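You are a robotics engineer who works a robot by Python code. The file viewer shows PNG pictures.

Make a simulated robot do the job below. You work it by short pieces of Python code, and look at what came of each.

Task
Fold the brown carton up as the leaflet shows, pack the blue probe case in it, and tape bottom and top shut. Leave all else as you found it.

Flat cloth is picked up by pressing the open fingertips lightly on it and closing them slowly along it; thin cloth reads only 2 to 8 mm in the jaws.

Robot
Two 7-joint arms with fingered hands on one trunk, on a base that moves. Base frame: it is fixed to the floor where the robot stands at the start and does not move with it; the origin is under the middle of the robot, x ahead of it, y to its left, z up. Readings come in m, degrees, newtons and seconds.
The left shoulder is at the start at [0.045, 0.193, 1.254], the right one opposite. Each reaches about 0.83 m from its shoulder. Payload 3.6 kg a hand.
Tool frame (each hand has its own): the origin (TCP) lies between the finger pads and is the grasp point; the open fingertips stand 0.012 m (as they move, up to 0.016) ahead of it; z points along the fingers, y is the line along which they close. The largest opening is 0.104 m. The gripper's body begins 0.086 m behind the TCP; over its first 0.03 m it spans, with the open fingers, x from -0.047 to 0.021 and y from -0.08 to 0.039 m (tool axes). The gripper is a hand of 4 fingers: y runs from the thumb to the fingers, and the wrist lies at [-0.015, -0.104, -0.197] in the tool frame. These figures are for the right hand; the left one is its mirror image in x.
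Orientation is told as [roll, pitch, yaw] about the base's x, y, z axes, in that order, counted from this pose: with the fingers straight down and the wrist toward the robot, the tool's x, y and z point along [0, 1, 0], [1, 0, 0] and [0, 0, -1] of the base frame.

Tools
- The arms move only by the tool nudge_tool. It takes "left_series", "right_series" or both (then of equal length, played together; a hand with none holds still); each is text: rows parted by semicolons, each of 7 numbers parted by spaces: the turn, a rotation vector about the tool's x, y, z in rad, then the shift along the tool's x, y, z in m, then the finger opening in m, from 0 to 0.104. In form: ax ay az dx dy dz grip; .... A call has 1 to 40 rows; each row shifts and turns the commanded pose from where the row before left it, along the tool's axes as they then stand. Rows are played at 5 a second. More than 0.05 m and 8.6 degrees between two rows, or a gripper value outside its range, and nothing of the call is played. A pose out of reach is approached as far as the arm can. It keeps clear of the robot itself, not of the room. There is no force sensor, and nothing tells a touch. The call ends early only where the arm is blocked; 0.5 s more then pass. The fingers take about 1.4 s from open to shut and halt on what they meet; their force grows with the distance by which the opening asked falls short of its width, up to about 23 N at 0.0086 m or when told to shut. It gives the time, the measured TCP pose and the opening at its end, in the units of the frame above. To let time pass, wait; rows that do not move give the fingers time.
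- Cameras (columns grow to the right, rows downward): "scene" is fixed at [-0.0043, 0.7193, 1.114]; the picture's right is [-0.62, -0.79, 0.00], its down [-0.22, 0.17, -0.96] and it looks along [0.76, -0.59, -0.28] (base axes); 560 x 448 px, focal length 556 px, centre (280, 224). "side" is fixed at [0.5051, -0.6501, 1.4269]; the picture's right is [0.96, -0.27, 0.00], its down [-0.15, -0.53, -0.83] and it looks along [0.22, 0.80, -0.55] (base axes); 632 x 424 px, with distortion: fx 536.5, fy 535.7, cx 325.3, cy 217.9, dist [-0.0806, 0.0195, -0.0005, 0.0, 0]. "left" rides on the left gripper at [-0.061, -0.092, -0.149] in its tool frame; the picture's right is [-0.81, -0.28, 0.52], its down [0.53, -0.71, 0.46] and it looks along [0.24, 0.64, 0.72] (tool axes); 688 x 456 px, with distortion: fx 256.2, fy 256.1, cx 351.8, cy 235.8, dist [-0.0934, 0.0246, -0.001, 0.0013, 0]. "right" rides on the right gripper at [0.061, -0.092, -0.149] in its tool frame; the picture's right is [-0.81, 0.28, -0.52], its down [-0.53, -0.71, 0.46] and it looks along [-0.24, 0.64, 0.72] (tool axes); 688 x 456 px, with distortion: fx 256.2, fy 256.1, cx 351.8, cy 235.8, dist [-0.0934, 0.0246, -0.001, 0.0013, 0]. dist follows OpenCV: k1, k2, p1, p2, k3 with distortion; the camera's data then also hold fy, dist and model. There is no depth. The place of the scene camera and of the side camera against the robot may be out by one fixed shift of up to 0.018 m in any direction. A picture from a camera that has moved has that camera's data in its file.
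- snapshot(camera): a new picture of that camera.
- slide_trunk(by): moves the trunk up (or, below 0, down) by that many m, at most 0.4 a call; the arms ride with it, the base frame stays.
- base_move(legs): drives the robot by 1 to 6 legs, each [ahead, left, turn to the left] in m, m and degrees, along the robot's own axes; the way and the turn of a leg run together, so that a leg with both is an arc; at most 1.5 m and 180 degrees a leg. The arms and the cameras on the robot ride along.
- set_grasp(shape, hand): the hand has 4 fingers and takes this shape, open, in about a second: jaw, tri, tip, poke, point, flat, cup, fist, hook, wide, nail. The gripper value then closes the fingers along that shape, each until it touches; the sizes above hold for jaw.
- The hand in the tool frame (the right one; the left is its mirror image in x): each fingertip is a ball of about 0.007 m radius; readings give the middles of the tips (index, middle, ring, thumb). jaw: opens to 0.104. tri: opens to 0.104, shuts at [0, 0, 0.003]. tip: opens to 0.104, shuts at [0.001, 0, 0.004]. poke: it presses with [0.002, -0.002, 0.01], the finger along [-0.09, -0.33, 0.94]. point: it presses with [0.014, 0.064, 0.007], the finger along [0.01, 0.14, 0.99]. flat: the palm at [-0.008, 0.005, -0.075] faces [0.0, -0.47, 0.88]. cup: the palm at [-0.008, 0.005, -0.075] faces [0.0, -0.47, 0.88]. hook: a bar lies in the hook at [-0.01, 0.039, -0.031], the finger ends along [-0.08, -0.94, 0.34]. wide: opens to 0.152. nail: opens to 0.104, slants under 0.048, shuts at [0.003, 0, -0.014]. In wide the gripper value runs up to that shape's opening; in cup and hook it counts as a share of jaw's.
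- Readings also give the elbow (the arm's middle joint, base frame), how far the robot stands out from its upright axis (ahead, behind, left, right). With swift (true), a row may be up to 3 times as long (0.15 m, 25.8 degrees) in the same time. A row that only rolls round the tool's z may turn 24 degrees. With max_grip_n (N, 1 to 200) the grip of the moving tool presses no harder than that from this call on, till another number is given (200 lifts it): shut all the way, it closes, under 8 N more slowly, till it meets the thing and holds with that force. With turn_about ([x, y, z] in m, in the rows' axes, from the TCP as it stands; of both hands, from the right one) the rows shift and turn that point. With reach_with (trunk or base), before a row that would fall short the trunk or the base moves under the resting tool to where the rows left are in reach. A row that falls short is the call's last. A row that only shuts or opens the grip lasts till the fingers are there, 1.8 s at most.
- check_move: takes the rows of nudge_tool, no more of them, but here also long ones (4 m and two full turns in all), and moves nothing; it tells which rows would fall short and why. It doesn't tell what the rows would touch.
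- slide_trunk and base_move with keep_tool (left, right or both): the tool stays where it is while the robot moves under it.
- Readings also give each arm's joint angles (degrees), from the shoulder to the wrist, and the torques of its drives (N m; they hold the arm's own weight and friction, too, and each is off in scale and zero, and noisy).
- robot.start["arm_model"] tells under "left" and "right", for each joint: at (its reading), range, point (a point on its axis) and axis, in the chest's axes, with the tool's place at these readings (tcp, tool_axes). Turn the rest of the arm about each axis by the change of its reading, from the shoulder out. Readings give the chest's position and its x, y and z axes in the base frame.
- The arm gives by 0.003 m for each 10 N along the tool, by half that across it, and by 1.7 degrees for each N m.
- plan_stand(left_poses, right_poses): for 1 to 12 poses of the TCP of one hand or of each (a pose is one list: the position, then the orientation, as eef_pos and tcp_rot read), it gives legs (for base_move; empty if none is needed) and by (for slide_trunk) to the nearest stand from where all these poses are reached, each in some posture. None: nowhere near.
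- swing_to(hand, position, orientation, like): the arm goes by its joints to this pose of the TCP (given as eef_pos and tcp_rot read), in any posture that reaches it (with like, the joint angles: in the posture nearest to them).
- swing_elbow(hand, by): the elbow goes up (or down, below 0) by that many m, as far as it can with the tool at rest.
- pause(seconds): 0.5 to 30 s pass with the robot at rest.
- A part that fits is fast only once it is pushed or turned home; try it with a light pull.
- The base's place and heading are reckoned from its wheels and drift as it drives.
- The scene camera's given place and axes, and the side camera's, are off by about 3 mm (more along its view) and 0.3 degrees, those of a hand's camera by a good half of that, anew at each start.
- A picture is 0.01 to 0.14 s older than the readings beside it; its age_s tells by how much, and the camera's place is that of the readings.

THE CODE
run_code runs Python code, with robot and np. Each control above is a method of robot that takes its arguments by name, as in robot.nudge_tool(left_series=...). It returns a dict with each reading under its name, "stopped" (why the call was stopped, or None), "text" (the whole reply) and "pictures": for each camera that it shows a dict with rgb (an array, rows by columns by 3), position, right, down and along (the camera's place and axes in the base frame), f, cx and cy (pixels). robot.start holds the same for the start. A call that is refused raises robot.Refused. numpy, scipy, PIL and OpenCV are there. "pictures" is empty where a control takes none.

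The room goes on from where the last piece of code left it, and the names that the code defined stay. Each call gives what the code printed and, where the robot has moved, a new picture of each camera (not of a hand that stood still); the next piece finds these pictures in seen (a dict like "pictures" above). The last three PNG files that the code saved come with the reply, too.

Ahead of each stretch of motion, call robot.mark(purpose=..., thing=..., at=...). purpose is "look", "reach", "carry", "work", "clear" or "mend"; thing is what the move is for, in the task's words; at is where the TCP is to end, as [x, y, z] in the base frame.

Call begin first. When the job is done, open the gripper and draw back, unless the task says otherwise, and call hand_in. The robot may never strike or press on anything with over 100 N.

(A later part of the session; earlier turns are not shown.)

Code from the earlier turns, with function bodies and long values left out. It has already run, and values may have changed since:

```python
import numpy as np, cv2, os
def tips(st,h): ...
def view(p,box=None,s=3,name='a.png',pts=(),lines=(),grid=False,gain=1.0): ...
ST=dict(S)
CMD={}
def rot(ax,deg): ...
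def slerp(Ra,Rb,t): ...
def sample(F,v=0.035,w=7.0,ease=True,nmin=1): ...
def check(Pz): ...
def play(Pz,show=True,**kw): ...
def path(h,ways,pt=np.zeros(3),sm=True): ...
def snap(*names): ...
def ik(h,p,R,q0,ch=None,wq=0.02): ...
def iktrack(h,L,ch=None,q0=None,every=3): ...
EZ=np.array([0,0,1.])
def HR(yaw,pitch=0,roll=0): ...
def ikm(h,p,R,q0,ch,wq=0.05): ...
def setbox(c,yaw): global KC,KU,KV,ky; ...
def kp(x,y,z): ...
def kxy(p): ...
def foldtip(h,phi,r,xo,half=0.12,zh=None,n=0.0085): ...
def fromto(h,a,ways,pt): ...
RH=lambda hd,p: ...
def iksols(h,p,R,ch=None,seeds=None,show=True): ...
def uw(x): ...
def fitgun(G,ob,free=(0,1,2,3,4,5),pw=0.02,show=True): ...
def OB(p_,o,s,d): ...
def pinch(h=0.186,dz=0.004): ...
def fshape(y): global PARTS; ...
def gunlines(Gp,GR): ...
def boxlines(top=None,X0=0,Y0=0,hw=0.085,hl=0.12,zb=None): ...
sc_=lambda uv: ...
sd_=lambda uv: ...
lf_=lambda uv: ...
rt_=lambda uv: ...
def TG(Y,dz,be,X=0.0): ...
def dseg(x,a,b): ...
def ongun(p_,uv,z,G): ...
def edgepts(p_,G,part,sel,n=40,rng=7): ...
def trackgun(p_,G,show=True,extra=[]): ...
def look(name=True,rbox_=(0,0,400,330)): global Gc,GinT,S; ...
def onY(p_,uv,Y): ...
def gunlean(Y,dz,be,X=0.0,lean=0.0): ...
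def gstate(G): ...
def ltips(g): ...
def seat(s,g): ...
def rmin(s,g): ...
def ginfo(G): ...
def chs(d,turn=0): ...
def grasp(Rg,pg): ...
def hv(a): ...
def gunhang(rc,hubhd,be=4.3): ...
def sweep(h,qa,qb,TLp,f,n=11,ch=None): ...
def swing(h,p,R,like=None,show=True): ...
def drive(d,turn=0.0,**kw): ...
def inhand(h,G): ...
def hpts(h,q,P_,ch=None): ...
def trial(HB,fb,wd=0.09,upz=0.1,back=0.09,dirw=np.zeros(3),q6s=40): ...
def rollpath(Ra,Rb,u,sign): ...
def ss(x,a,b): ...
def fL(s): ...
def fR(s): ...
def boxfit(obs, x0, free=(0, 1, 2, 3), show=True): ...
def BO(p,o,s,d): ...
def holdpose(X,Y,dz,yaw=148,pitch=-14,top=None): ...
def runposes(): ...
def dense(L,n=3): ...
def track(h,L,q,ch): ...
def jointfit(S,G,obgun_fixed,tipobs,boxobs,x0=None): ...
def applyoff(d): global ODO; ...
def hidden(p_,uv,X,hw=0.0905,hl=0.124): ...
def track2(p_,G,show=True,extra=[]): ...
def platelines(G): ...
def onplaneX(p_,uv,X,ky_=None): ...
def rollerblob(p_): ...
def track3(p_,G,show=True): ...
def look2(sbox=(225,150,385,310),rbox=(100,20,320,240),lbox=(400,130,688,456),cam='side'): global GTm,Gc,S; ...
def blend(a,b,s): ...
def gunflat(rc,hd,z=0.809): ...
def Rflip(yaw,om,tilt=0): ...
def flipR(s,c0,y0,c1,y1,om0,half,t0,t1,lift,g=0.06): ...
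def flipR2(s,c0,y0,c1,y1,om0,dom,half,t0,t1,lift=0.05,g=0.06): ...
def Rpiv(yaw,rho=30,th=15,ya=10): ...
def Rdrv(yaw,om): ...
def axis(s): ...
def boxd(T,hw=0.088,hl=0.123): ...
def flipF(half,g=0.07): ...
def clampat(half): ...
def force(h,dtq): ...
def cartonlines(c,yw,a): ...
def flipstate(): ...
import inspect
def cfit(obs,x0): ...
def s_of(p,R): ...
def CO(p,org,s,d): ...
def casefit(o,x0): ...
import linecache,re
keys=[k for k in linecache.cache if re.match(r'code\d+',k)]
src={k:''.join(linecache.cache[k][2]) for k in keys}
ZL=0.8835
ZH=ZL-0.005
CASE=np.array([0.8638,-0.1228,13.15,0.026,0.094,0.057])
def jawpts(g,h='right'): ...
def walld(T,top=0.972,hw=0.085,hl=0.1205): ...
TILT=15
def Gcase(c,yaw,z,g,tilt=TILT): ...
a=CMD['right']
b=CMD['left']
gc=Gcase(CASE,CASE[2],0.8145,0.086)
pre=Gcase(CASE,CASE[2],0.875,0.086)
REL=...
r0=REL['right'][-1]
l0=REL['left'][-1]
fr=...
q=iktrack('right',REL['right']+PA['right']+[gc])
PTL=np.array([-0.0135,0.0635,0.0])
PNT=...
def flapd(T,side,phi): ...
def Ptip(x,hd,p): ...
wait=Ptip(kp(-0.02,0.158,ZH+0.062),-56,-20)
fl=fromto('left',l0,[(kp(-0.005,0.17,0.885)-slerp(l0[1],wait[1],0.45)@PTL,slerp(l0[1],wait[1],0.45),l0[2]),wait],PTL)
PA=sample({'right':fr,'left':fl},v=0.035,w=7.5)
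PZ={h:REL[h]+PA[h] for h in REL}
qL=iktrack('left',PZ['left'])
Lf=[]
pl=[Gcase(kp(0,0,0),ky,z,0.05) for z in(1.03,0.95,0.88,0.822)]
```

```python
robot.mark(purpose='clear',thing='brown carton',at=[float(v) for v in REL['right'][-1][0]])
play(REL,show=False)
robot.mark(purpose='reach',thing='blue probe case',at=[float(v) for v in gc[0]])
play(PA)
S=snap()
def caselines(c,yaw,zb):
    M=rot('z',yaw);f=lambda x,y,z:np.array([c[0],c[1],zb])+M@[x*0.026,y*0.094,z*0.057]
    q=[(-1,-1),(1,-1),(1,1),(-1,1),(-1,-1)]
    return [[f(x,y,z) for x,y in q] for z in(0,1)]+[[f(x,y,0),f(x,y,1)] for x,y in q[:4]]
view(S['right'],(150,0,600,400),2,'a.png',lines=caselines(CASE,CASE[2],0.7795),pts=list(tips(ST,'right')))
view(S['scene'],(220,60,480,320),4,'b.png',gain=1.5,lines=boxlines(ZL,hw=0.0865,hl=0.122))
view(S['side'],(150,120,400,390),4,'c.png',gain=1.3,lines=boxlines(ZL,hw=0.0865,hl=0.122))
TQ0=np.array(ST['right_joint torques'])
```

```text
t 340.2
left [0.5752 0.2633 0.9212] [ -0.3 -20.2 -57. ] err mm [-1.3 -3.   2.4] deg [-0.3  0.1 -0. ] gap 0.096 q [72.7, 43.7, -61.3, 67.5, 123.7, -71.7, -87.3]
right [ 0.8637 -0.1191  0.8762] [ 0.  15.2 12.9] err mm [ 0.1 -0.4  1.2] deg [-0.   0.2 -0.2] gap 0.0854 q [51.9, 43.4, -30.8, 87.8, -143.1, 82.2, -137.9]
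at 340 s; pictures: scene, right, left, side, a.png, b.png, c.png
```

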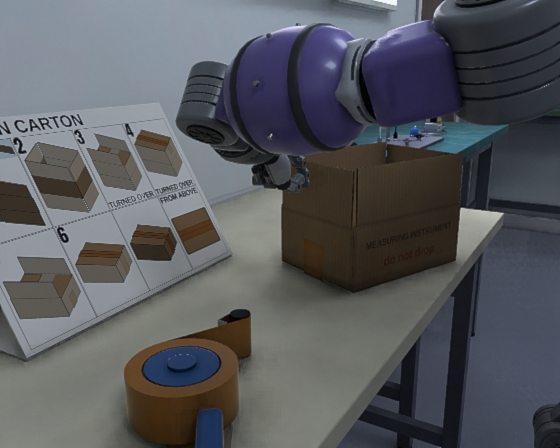

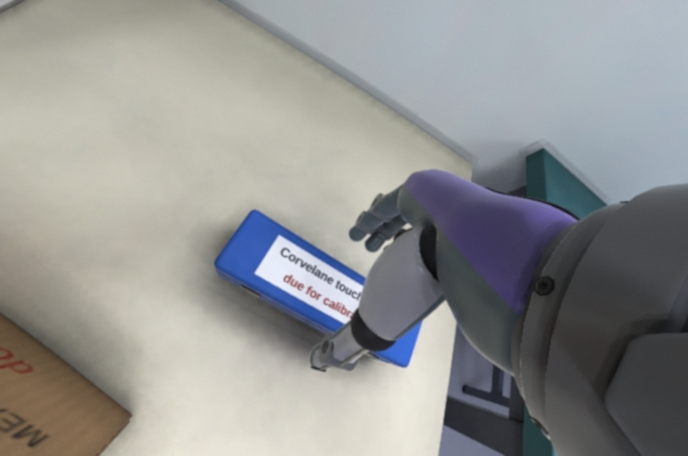

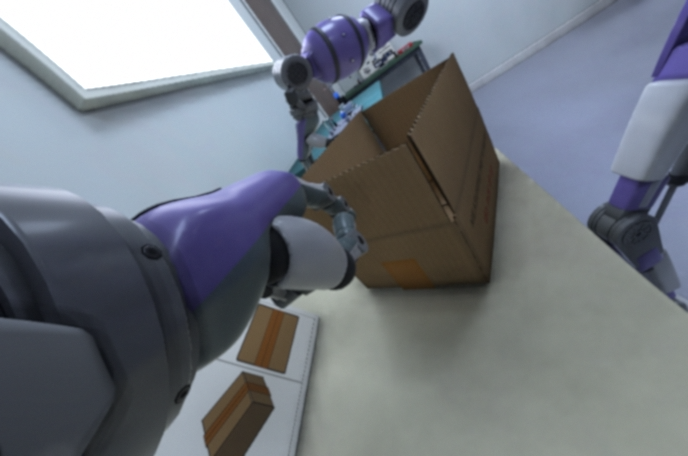

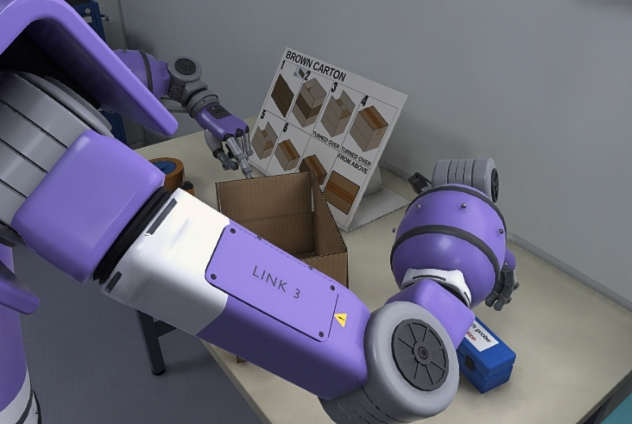

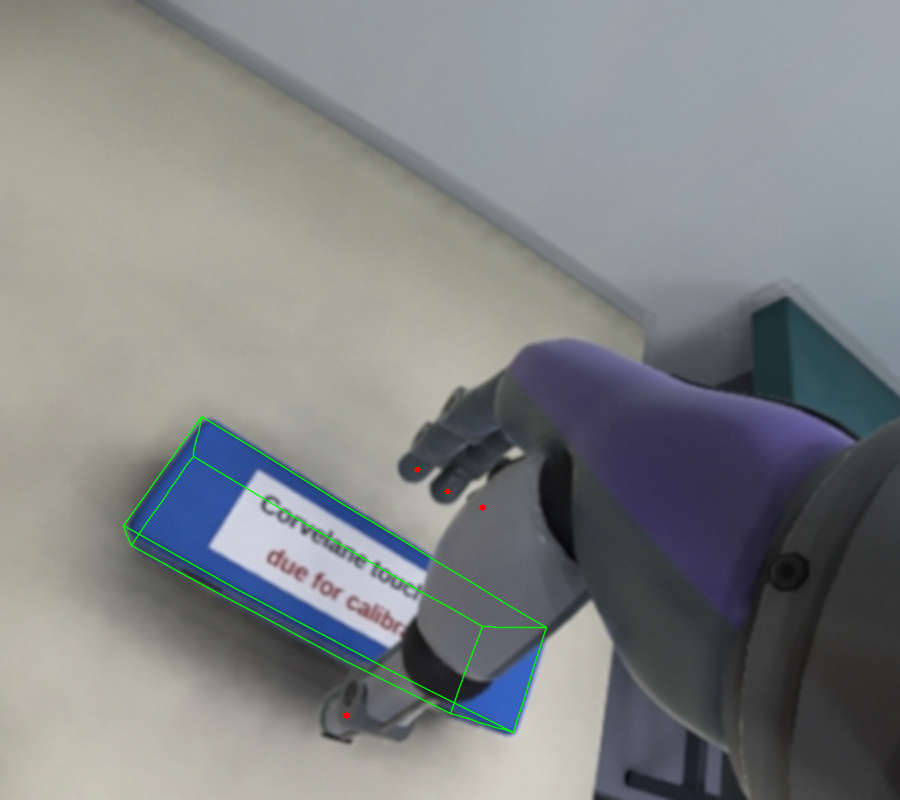

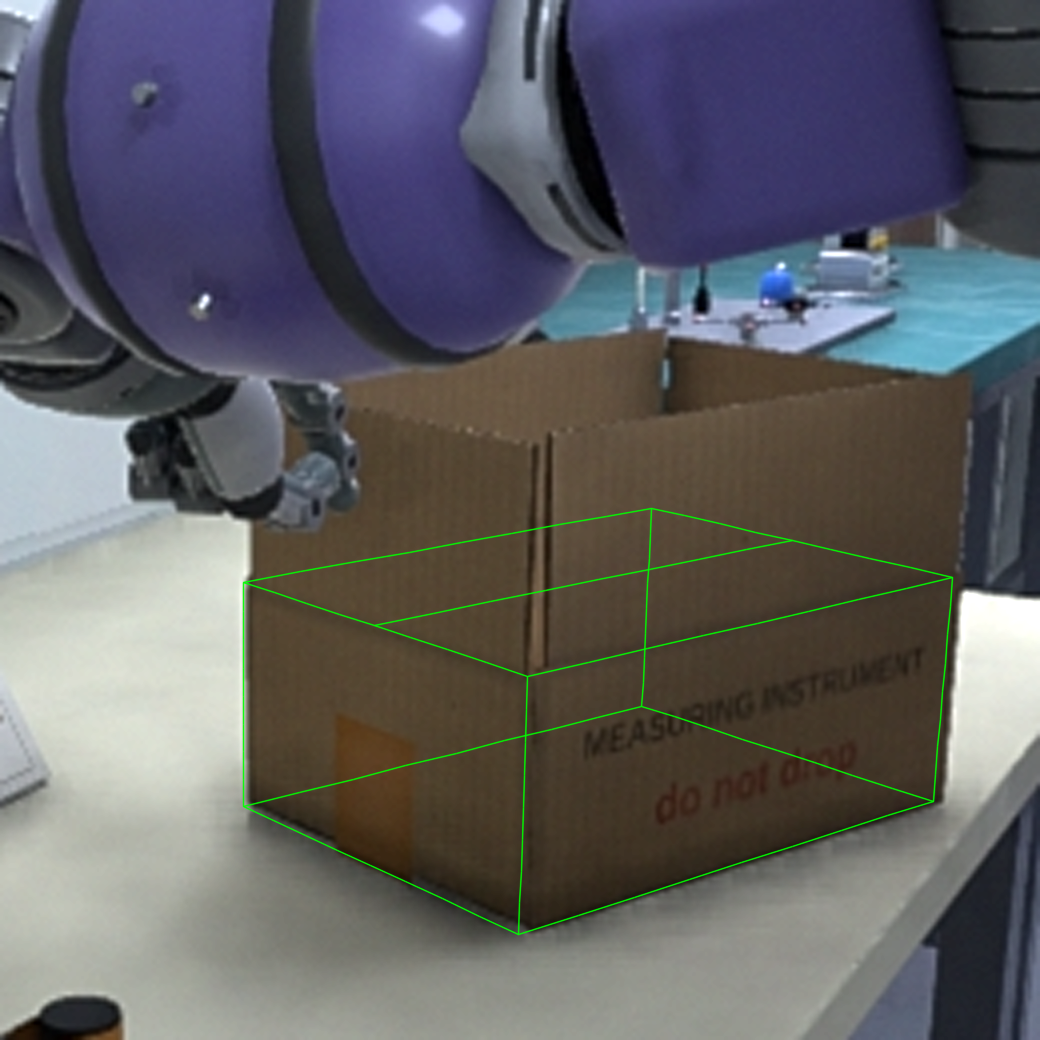

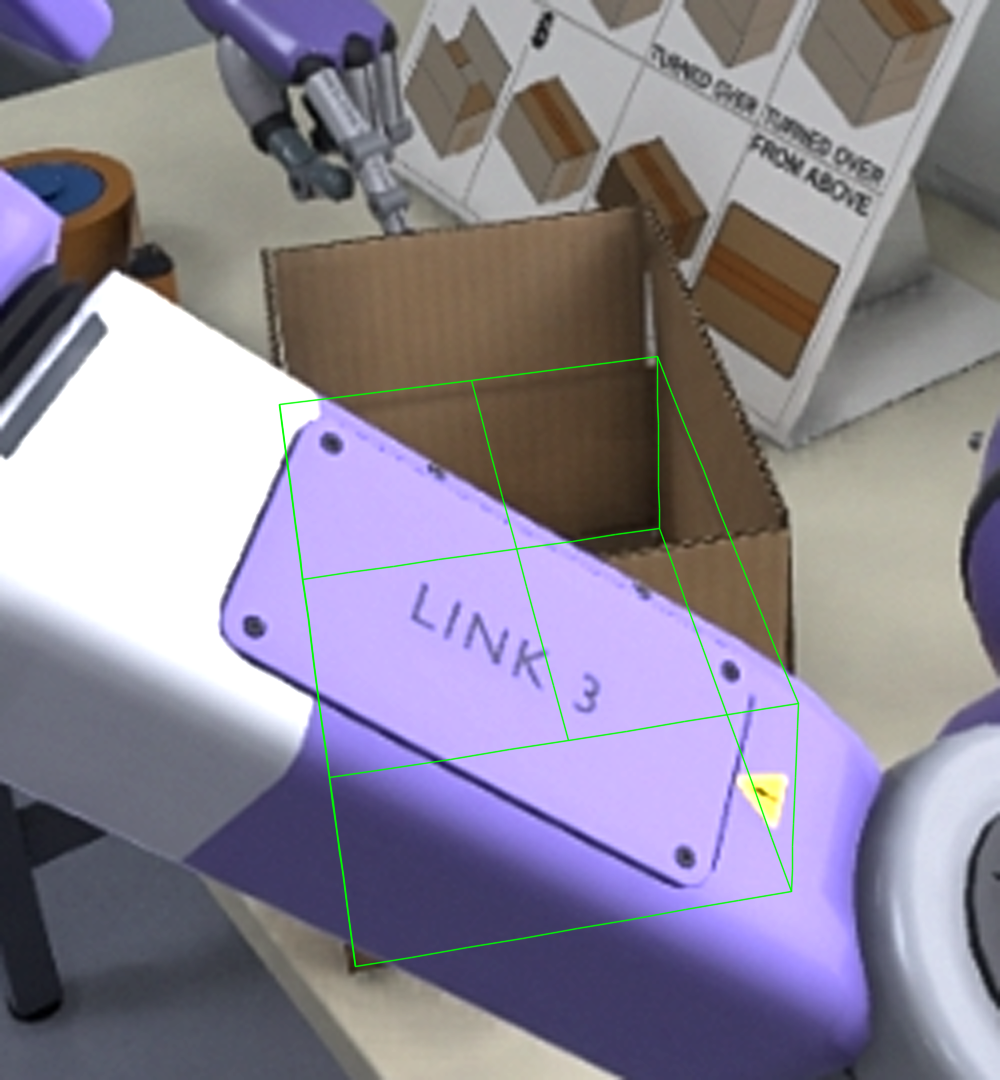

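```python
obs=BO(S['scene'],(220,60),4,{(-1,1,-.103):(533,930),(1,1,-.103):(248,803),(-1,-1,-.103):(943,803),(-1,1,0):(538,668),(-1,-1,0):(962,570),(1,1,0):(248,577)})+BO(S['side'],(150,120),4,{(1,1,0):(655,362),(-1,-1,-.103):(349,968)})
x=boxfit(obs,[0.612,0.05,-1,0.886,0.0865,0.122],(0,1,2,3))
obsL=[(S['left'],np.array(uv,float),k) for k,uv in {(-1,1,-.103):(489,281),(1,1,-.103):(369,288),(-1,1,0):(451,219),(-1,-1,-.103):(500,165)}.items()]
x2=boxfit(obs+obsL,x,(0,1,2,3))
setbox(x2[:2],x2[2]);ZL=x2[3]-0.002;ZH=ZL-0.005
view(S['left'],(300,40,540,310),4,'a.png',gain=1.3,lines=boxlines(ZL,hw=0.0865,hl=0.122,zb=ZL-0.103))
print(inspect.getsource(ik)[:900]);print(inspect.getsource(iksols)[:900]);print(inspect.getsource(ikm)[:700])
```

```text
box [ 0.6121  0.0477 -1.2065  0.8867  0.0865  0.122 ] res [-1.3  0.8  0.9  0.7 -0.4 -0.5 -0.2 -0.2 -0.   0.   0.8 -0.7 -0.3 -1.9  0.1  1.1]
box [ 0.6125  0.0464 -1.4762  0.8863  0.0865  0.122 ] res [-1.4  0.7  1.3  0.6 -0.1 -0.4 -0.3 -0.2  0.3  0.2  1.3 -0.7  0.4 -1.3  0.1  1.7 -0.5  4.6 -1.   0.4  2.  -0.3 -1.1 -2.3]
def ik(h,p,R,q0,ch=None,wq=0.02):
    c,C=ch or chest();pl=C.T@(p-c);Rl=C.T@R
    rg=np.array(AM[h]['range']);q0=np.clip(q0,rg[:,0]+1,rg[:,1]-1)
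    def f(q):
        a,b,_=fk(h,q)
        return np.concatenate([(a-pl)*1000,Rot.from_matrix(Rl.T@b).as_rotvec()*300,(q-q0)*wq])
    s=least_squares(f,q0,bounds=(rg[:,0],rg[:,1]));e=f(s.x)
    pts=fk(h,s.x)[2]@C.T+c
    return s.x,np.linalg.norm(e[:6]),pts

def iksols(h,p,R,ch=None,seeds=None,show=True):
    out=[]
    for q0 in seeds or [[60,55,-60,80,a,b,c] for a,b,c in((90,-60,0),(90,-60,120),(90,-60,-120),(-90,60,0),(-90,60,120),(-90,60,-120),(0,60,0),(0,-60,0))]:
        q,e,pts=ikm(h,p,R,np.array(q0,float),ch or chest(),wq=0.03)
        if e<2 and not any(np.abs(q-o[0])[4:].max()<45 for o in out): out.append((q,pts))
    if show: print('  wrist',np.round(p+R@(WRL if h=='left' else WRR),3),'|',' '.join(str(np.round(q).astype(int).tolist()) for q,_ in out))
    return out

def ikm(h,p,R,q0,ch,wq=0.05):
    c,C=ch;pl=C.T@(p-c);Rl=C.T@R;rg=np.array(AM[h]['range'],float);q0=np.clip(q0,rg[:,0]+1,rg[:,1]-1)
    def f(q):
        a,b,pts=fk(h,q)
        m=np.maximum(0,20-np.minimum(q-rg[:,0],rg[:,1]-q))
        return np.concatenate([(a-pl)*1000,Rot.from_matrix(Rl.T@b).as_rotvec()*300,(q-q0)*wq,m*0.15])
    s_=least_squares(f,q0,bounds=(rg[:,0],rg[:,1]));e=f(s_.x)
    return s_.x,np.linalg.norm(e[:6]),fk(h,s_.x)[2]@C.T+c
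at 340 s; pictures: a.png
```

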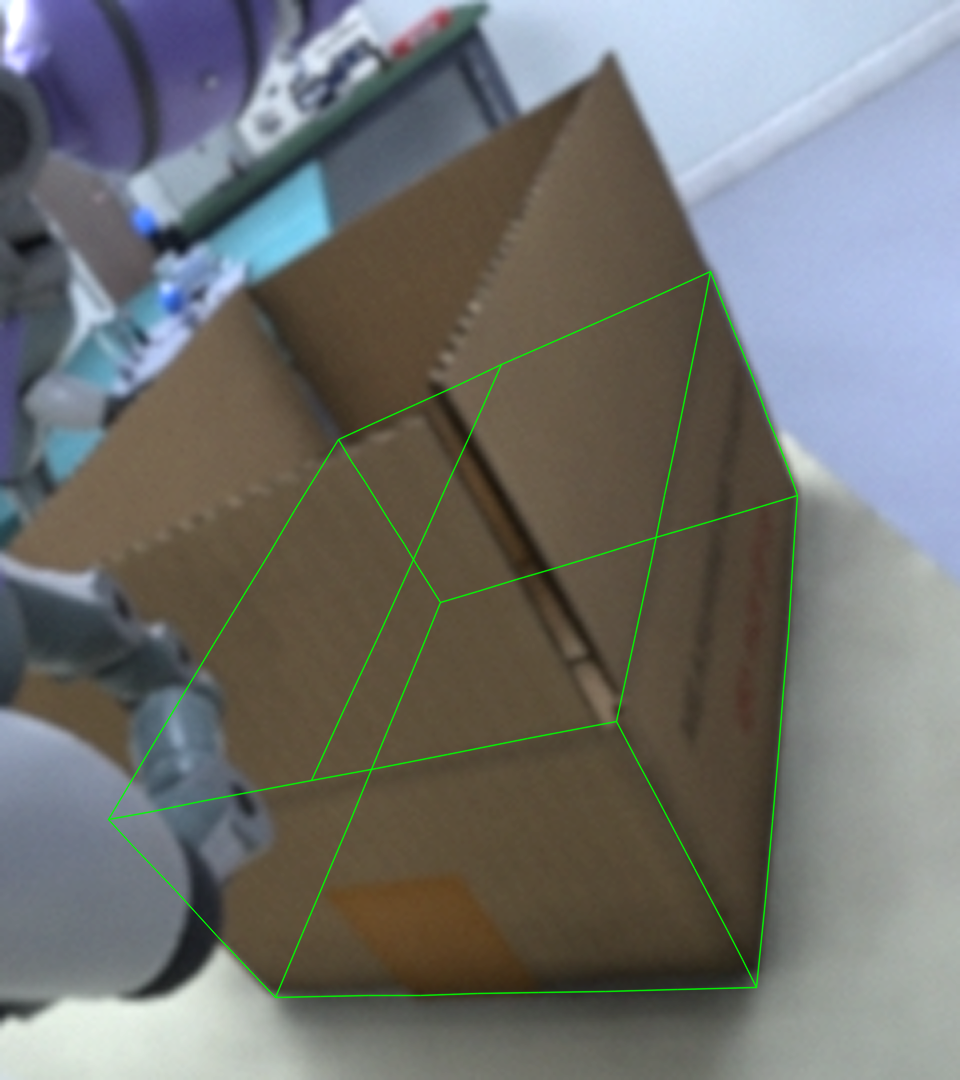

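```python
robot.mark(purpose='reach',thing='blue probe case',at=[float(v) for v in gc[0]])
PD=sample({'right':path('right',[(gc[0],gc[1],0.080)])},v=0.018)
PD['right']+=[(gc[0],gc[1],0.035)]
play(PD,max_grip_n=200)
print(np.round(ST['right_fingertips'],4).tolist())
S=snap()
view(S['right'],(150,100,550,456),2.5 if 0 else 2,'a.png',lines=caselines(CASE,CASE[2],0.7795))
view(S['side'],(420,250,560,410),5,'b.png',gain=1.3)
TQ0=np.array(ST['right_joint torques'])
```

```text
t 343.0
left [0.5754 0.2657 0.9203] [ -0.2 -19.9 -57.2] err mm [-1.1 -0.6  1.5] deg [-0.   0.2 -0.2] gap 0.096 q [72.7, 43.8, -61.3, 67.7, 123.5, -71.5, -87.2]
right [ 0.8637 -0.1185  0.8143] [ 0.  14.8 13.1] err mm [ 0.1  0.2 -0.2] deg [ 0.  -0.2 -0. ] gap 0.0508 q [48.6, 40.2, -32.4, 80.6, -146.8, 73.3, -138.9]
[[0.0054, 0.0328, 0.0035], [-0.0106, 0.0319, 0.004], [-0.0277, 0.032, -0.0001], [0.0006, -0.0349, 0.0034]]
at 343 s; pictures: scene, right, side, a.png, b.png
```

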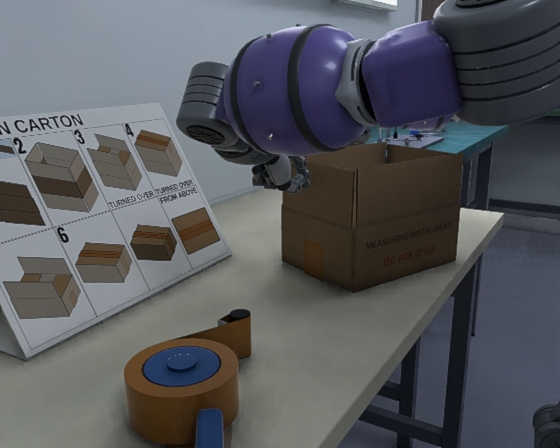

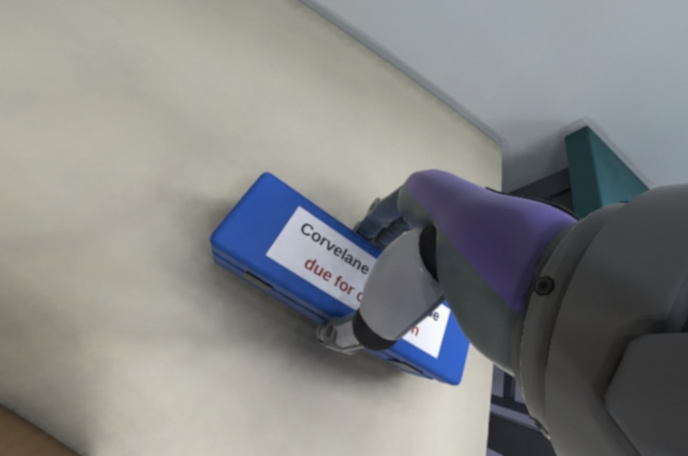

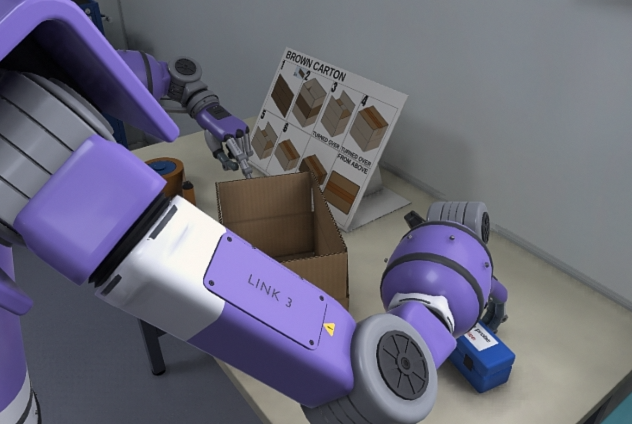

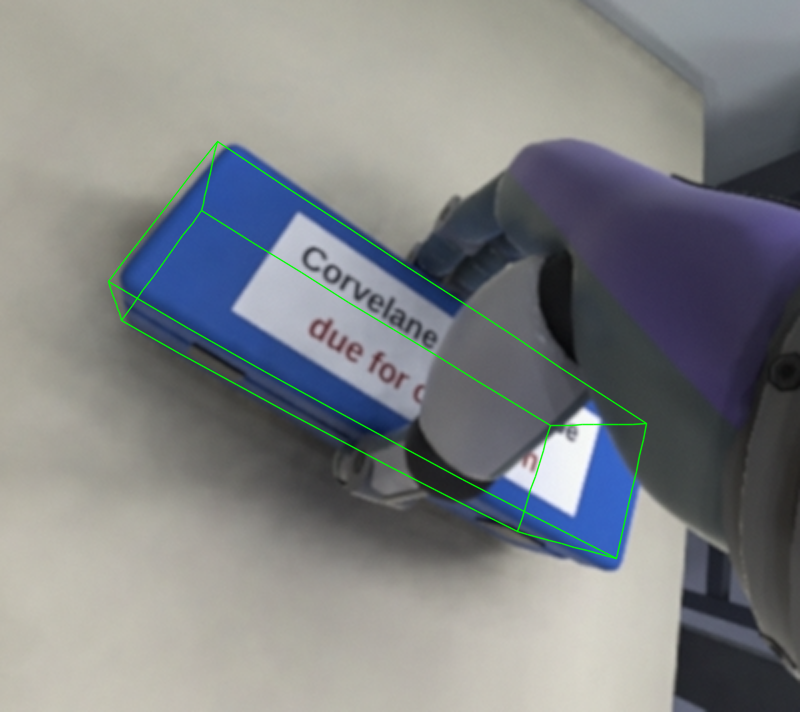

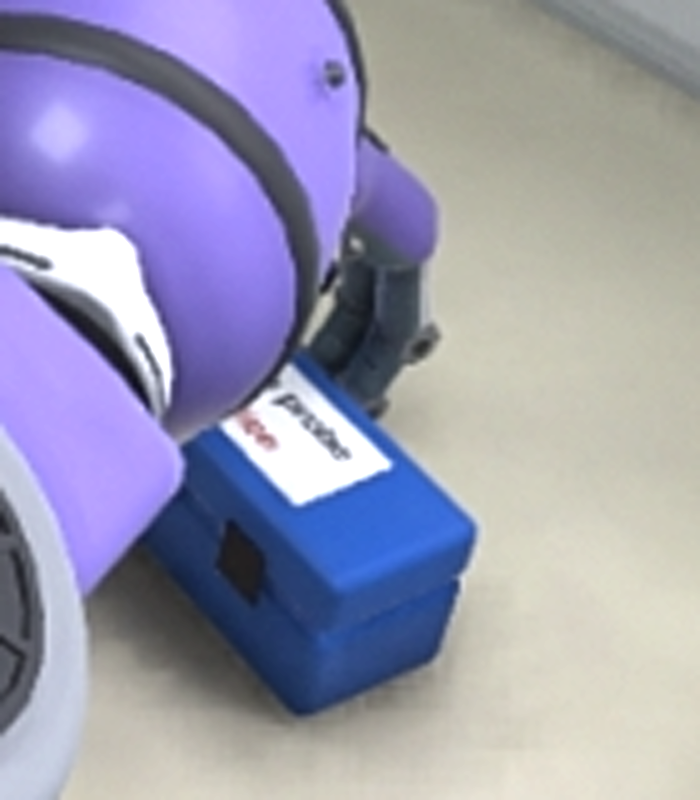

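```python
a=CMD['right']
P1=sample({'right':path('right',[(a[0]+EZ*0.05,a[1],a[2]),(a[0]+np.array([-0.012,0.006,0.135]),a[1],a[2])])},v=0.025)
robot.mark(purpose='carry',thing='blue probe case',at=[float(v) for v in Gcase(kp(0,0,0),ky,0.822,0.035)[0]])
play(P1)
print(np.round(ST['right_fingertips'],4).tolist(),np.round(force('right',np.array(ST['right_joint torques'])-TQ0),1),ST['right_elbow'] if 'right_elbow' in ST else [k for k in ST])
S=snap()
view(S['right'],(150,100,550,456),2,'a.png',lines=caselines(CASE+[-0.012,0.006,0,0,0,0],CASE[2],0.7795+0.135))
over=Gcase(kp(0,0,0),ky,1.033,0.035)
P2=sample({'right':path('right',[Gcase((0.815,-0.085),11,1.02,0.035),Gcase((0.72,-0.01),5,1.042,0.035),over])},v=0.033)
check(P2);q=iktrack('right',P2['right'],every=2)
```

```text
t 344.7
left [0.5757 0.2657 0.9202] [ -0.3 -19.9 -57.1] err mm [-0.8 -0.6  1.4] deg [-0.1  0.3 -0.1] gap 0.096 q [72.6, 43.6, -61.4, 67.4, 123.5, -71.6, -87.3]
right [ 0.8524 -0.1122  0.9494] [ 0.  14.9 13.1] err mm [ 0.8  0.5 -0.1] deg [ 0.  -0.1 -0. ] gap 0.0489 q [56.2, 45.2, -28.1, 96.4, -140.0, 93.7, -135.9]
[[0.0057, 0.0328, 0.004], [-0.0106, 0.0319, 0.004], [-0.0267, 0.0323, 0.0001], [0.0002, -0.0339, 0.0033]] [2.4 2.2 5.2] [0.6495, -0.3674, 1.0895]
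11 rows; check: every row is in reach
right fingertips at the last pose, as now bent (base frame): [[0.643, 0.056, 1.021], [0.643, 0.039, 1.021], [0.643, 0.023, 1.025], [0.58, 0.051, 1.039]]
right 0 [  57.   45.  -28.   99. -140.   97. -134.] err 0.0 elbow [ 0.65 -0.36  1.09] wrist [ 0.8  -0.13  1.18]
right 2 [  63.   42.  -29.  105. -139.  108. -127.] err 0.0 elbow [ 0.66 -0.34  1.1 ] wrist [ 0.77 -0.1   1.23]
right 4 [  69.   38.  -37.  111. -138.  115. -114.] err 0.0 elbow [ 0.67 -0.31  1.11] wrist [ 0.72 -0.06  1.25]
right 6 [  81.   37.  -54.  115. -129.  115.  -93.] err 0.0 elbow [ 0.69 -0.29  1.15] wrist [ 0.66 -0.02  1.26]
right 8 [  90.   32.  -68.  117. -122.  115.  -74.] err 0.0 elbow [ 0.7  -0.25  1.17] wrist [0.61 0.01 1.25]
right 10 [  94.   26.  -75.  118. -118.  115.  -61.] err 0.0 elbow [ 0.7  -0.21  1.19] wrist [0.56 0.04 1.25]
at 345 s; pictures: scene, right, side, a.png
```

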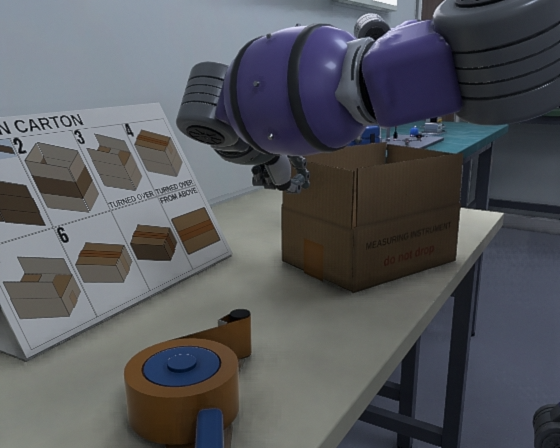

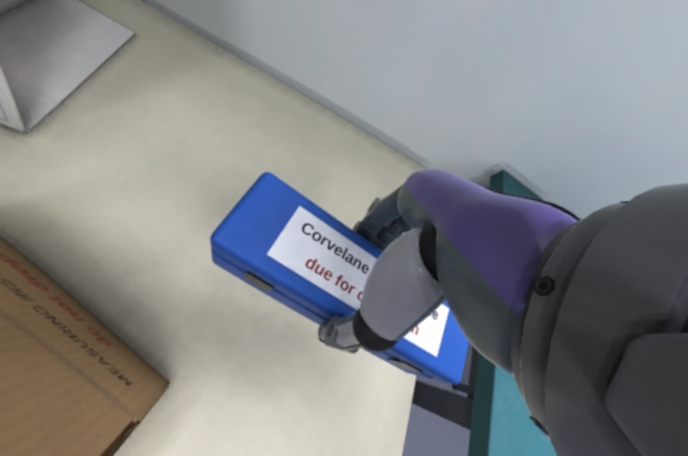

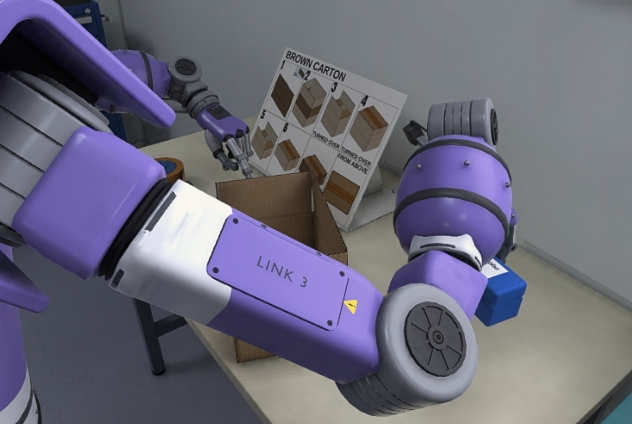

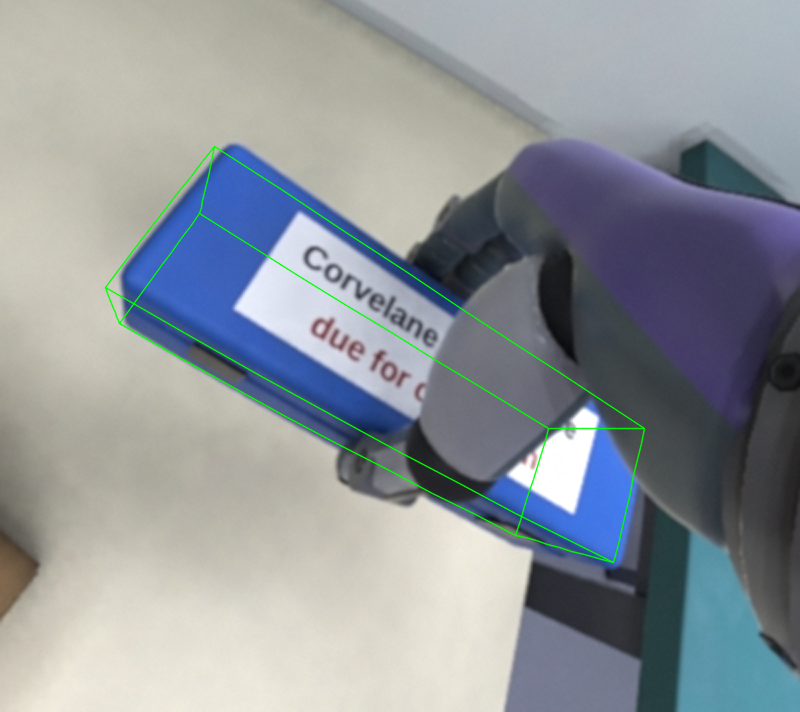

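```python
play(P2)
print(ST['right_elbow'],np.round(ST['right_fingertips'],4).tolist())
S=snap()
cl_=caselines(kp(0,0,0),ky,1.033-0.035)
view(S['right'],(100,60,560,456),2,'a.png',lines=cl_+boxlines(ZL+0.086,hw=0.0865,hl=0.122,zb=ZL))
view(S['scene'],(240,40,490,300),4,'b.png',gain=1.5,lines=cl_)
view(S['left'],(280,0,540,300),3,'c.png',gain=1.3,lines=cl_)
```

```text
t 347.3
left [0.5756 0.2657 0.9203] [ -0.2 -19.9 -57.1] err mm [-0.9 -0.6  1.5] deg [-0.   0.2 -0.1] gap 0.096 q [72.8, 43.8, -61.3, 67.8, 123.5, -71.5, -87.1]
right [0.6126 0.0509 1.0335] [ 0.  14.7 -1.3] err mm [-0.7  0.5  0.5] deg [-0.  -0.3  0.2] gap 0.0479 q [103.9, 27.2, -85.2, 117.8, -111.5, 107.1, -57.1]
[0.7016, -0.213, 1.2309] [[0.0057, 0.0328, 0.004], [-0.0106, 0.0319, 0.004], [-0.0267, 0.0323, 0.0001], [0.0002, -0.0339, 0.0033]]
at 347 s; pictures: scene, right, side, a.png, b.png, c.png
```

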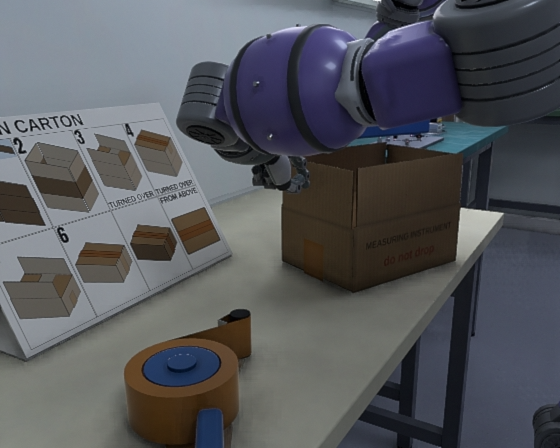

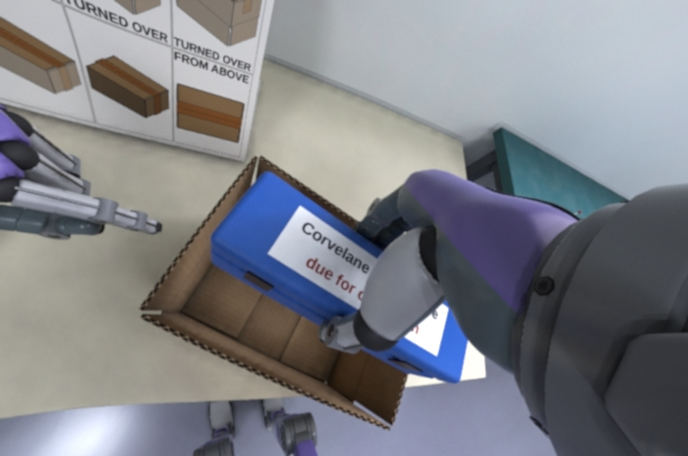

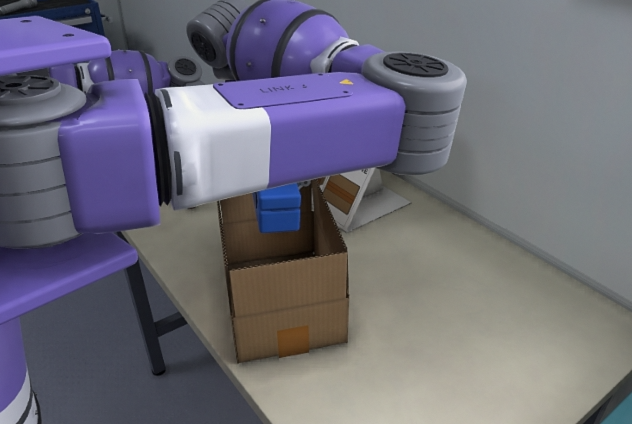

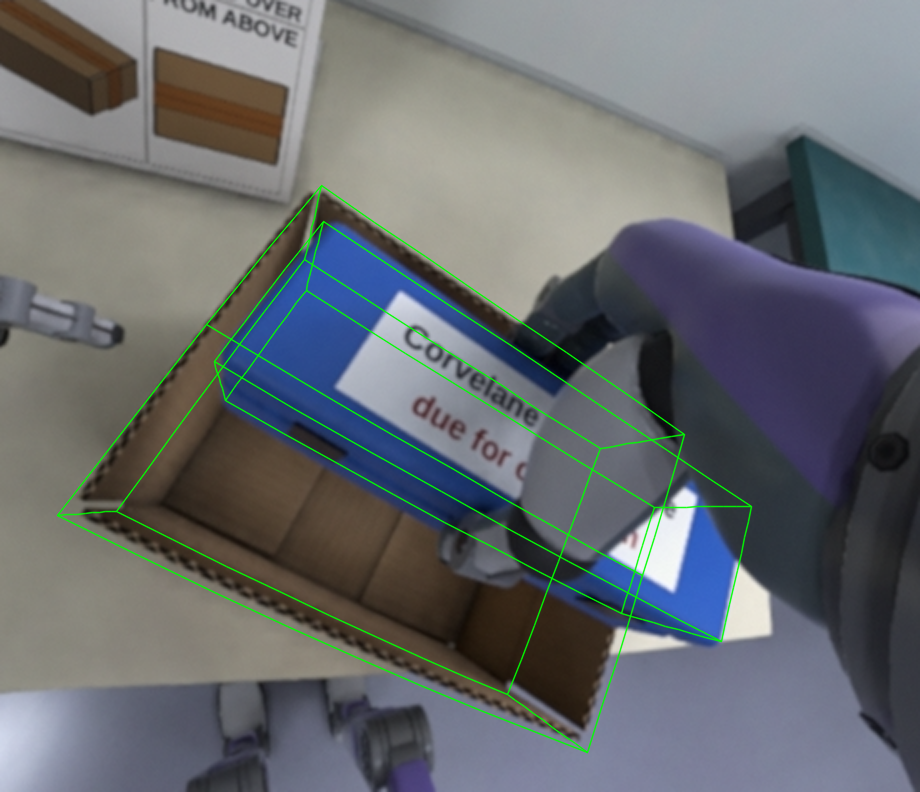

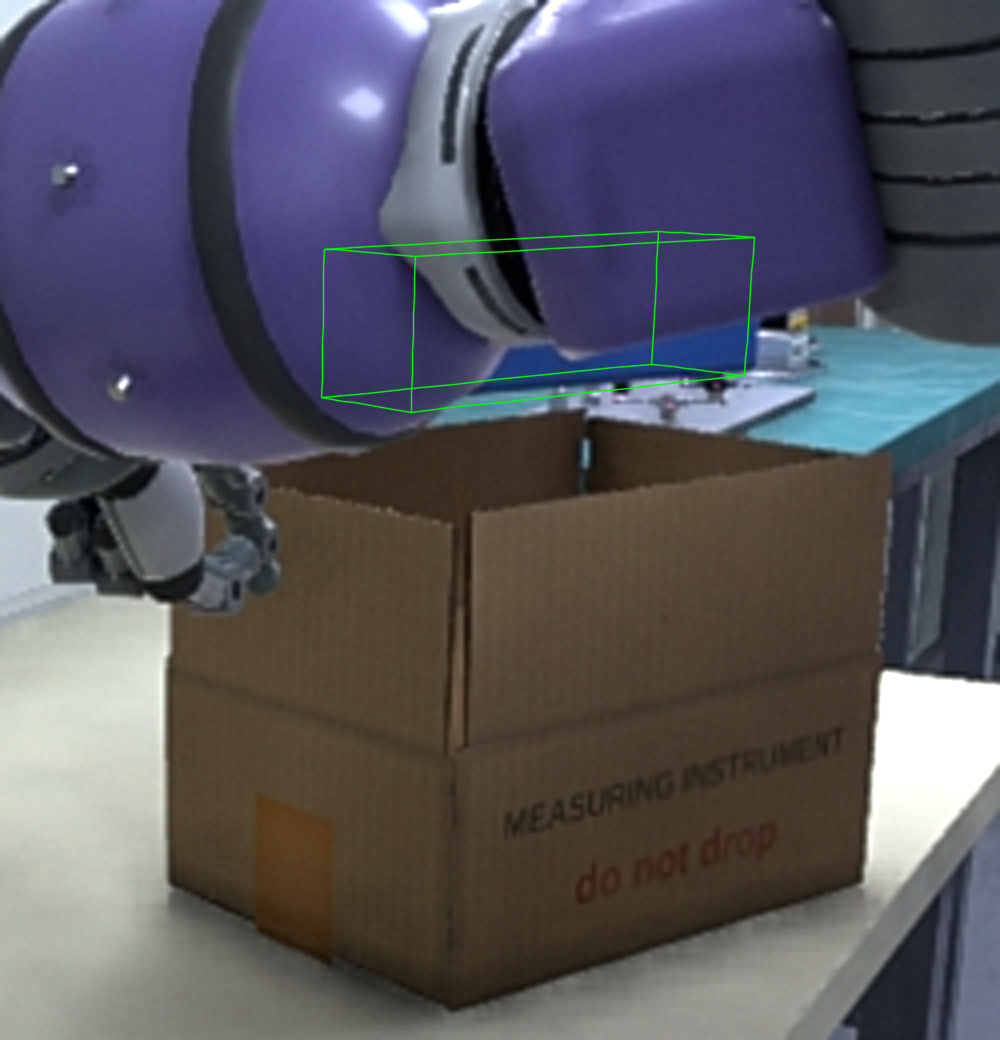

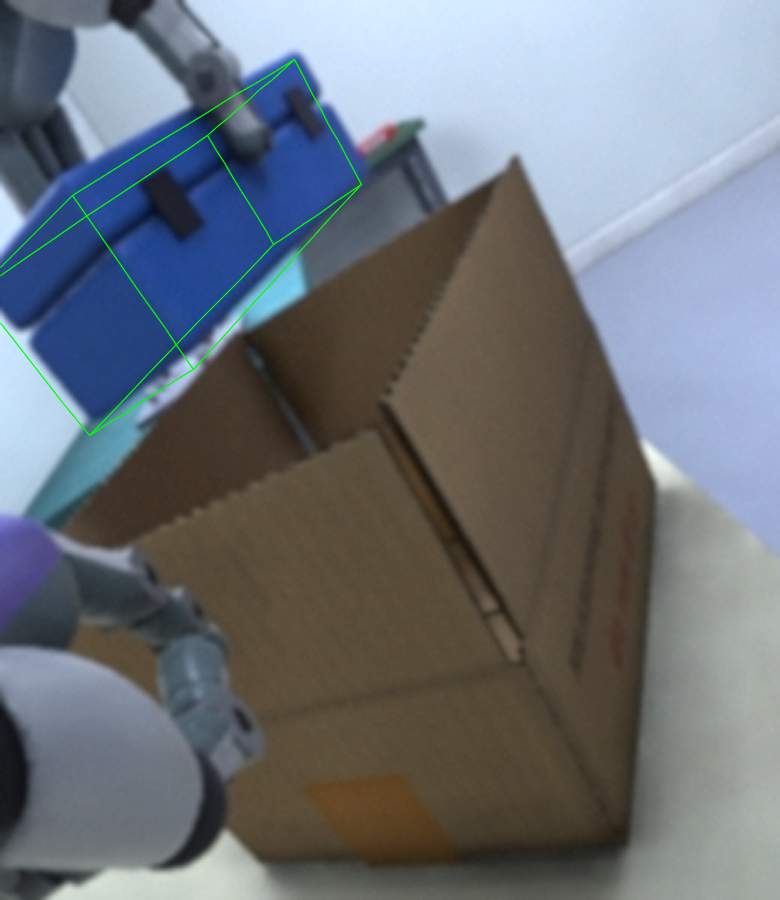

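```python
dn=Gcase(kp(0,0.002,0),ky,0.845,0.035)
P3=sample({'right':path('right',[dn])},v=0.025)
play(P3)
print(ST['right_elbow'],ST['right_joint torques'])
TQ1=np.array(ST['right_joint torques'])
S=snap()
cl_=caselines(kp(0,0,0),ky,0.845-0.035)
view(S['right'],(0,0,688,456),2,'a.png',lines=cl_)
view(S['scene'],(240,40,490,300),4,'b.png',gain=1.5,lines=boxlines(ZL+0.002,hw=0.0865,hl=0.122,zb=ZL-0.101))
view(S['left'],(280,0,540,300),3,'c.png',gain=1.3)
```

```text
t 349.6
left [0.5756 0.2659 0.9203] [ -0.2 -19.9 -57.1] err mm [-0.9 -0.4  1.5] deg [-0.   0.2 -0.1] gap 0.096 q [72.5, 43.5, -61.4, 67.1, 123.5, -71.6, -87.5]
right [0.6138 0.051  0.8455] [ 0.1 14.9 -1.2] err mm [ 0.4 -1.4  0.5] deg [ 0.1 -0.1  0.3] gap 0.0479 q [88.6, 24.3, -103.1, 105.1, -132.7, 87.5, -55.1]
[0.6825, -0.2115, 1.1491] [15.51, -0.7, 3.92, 3.01, -0.86, 0.39, 0.04]
at 350 s; pictures: scene, right, side, a.png, b.png, c.png
```

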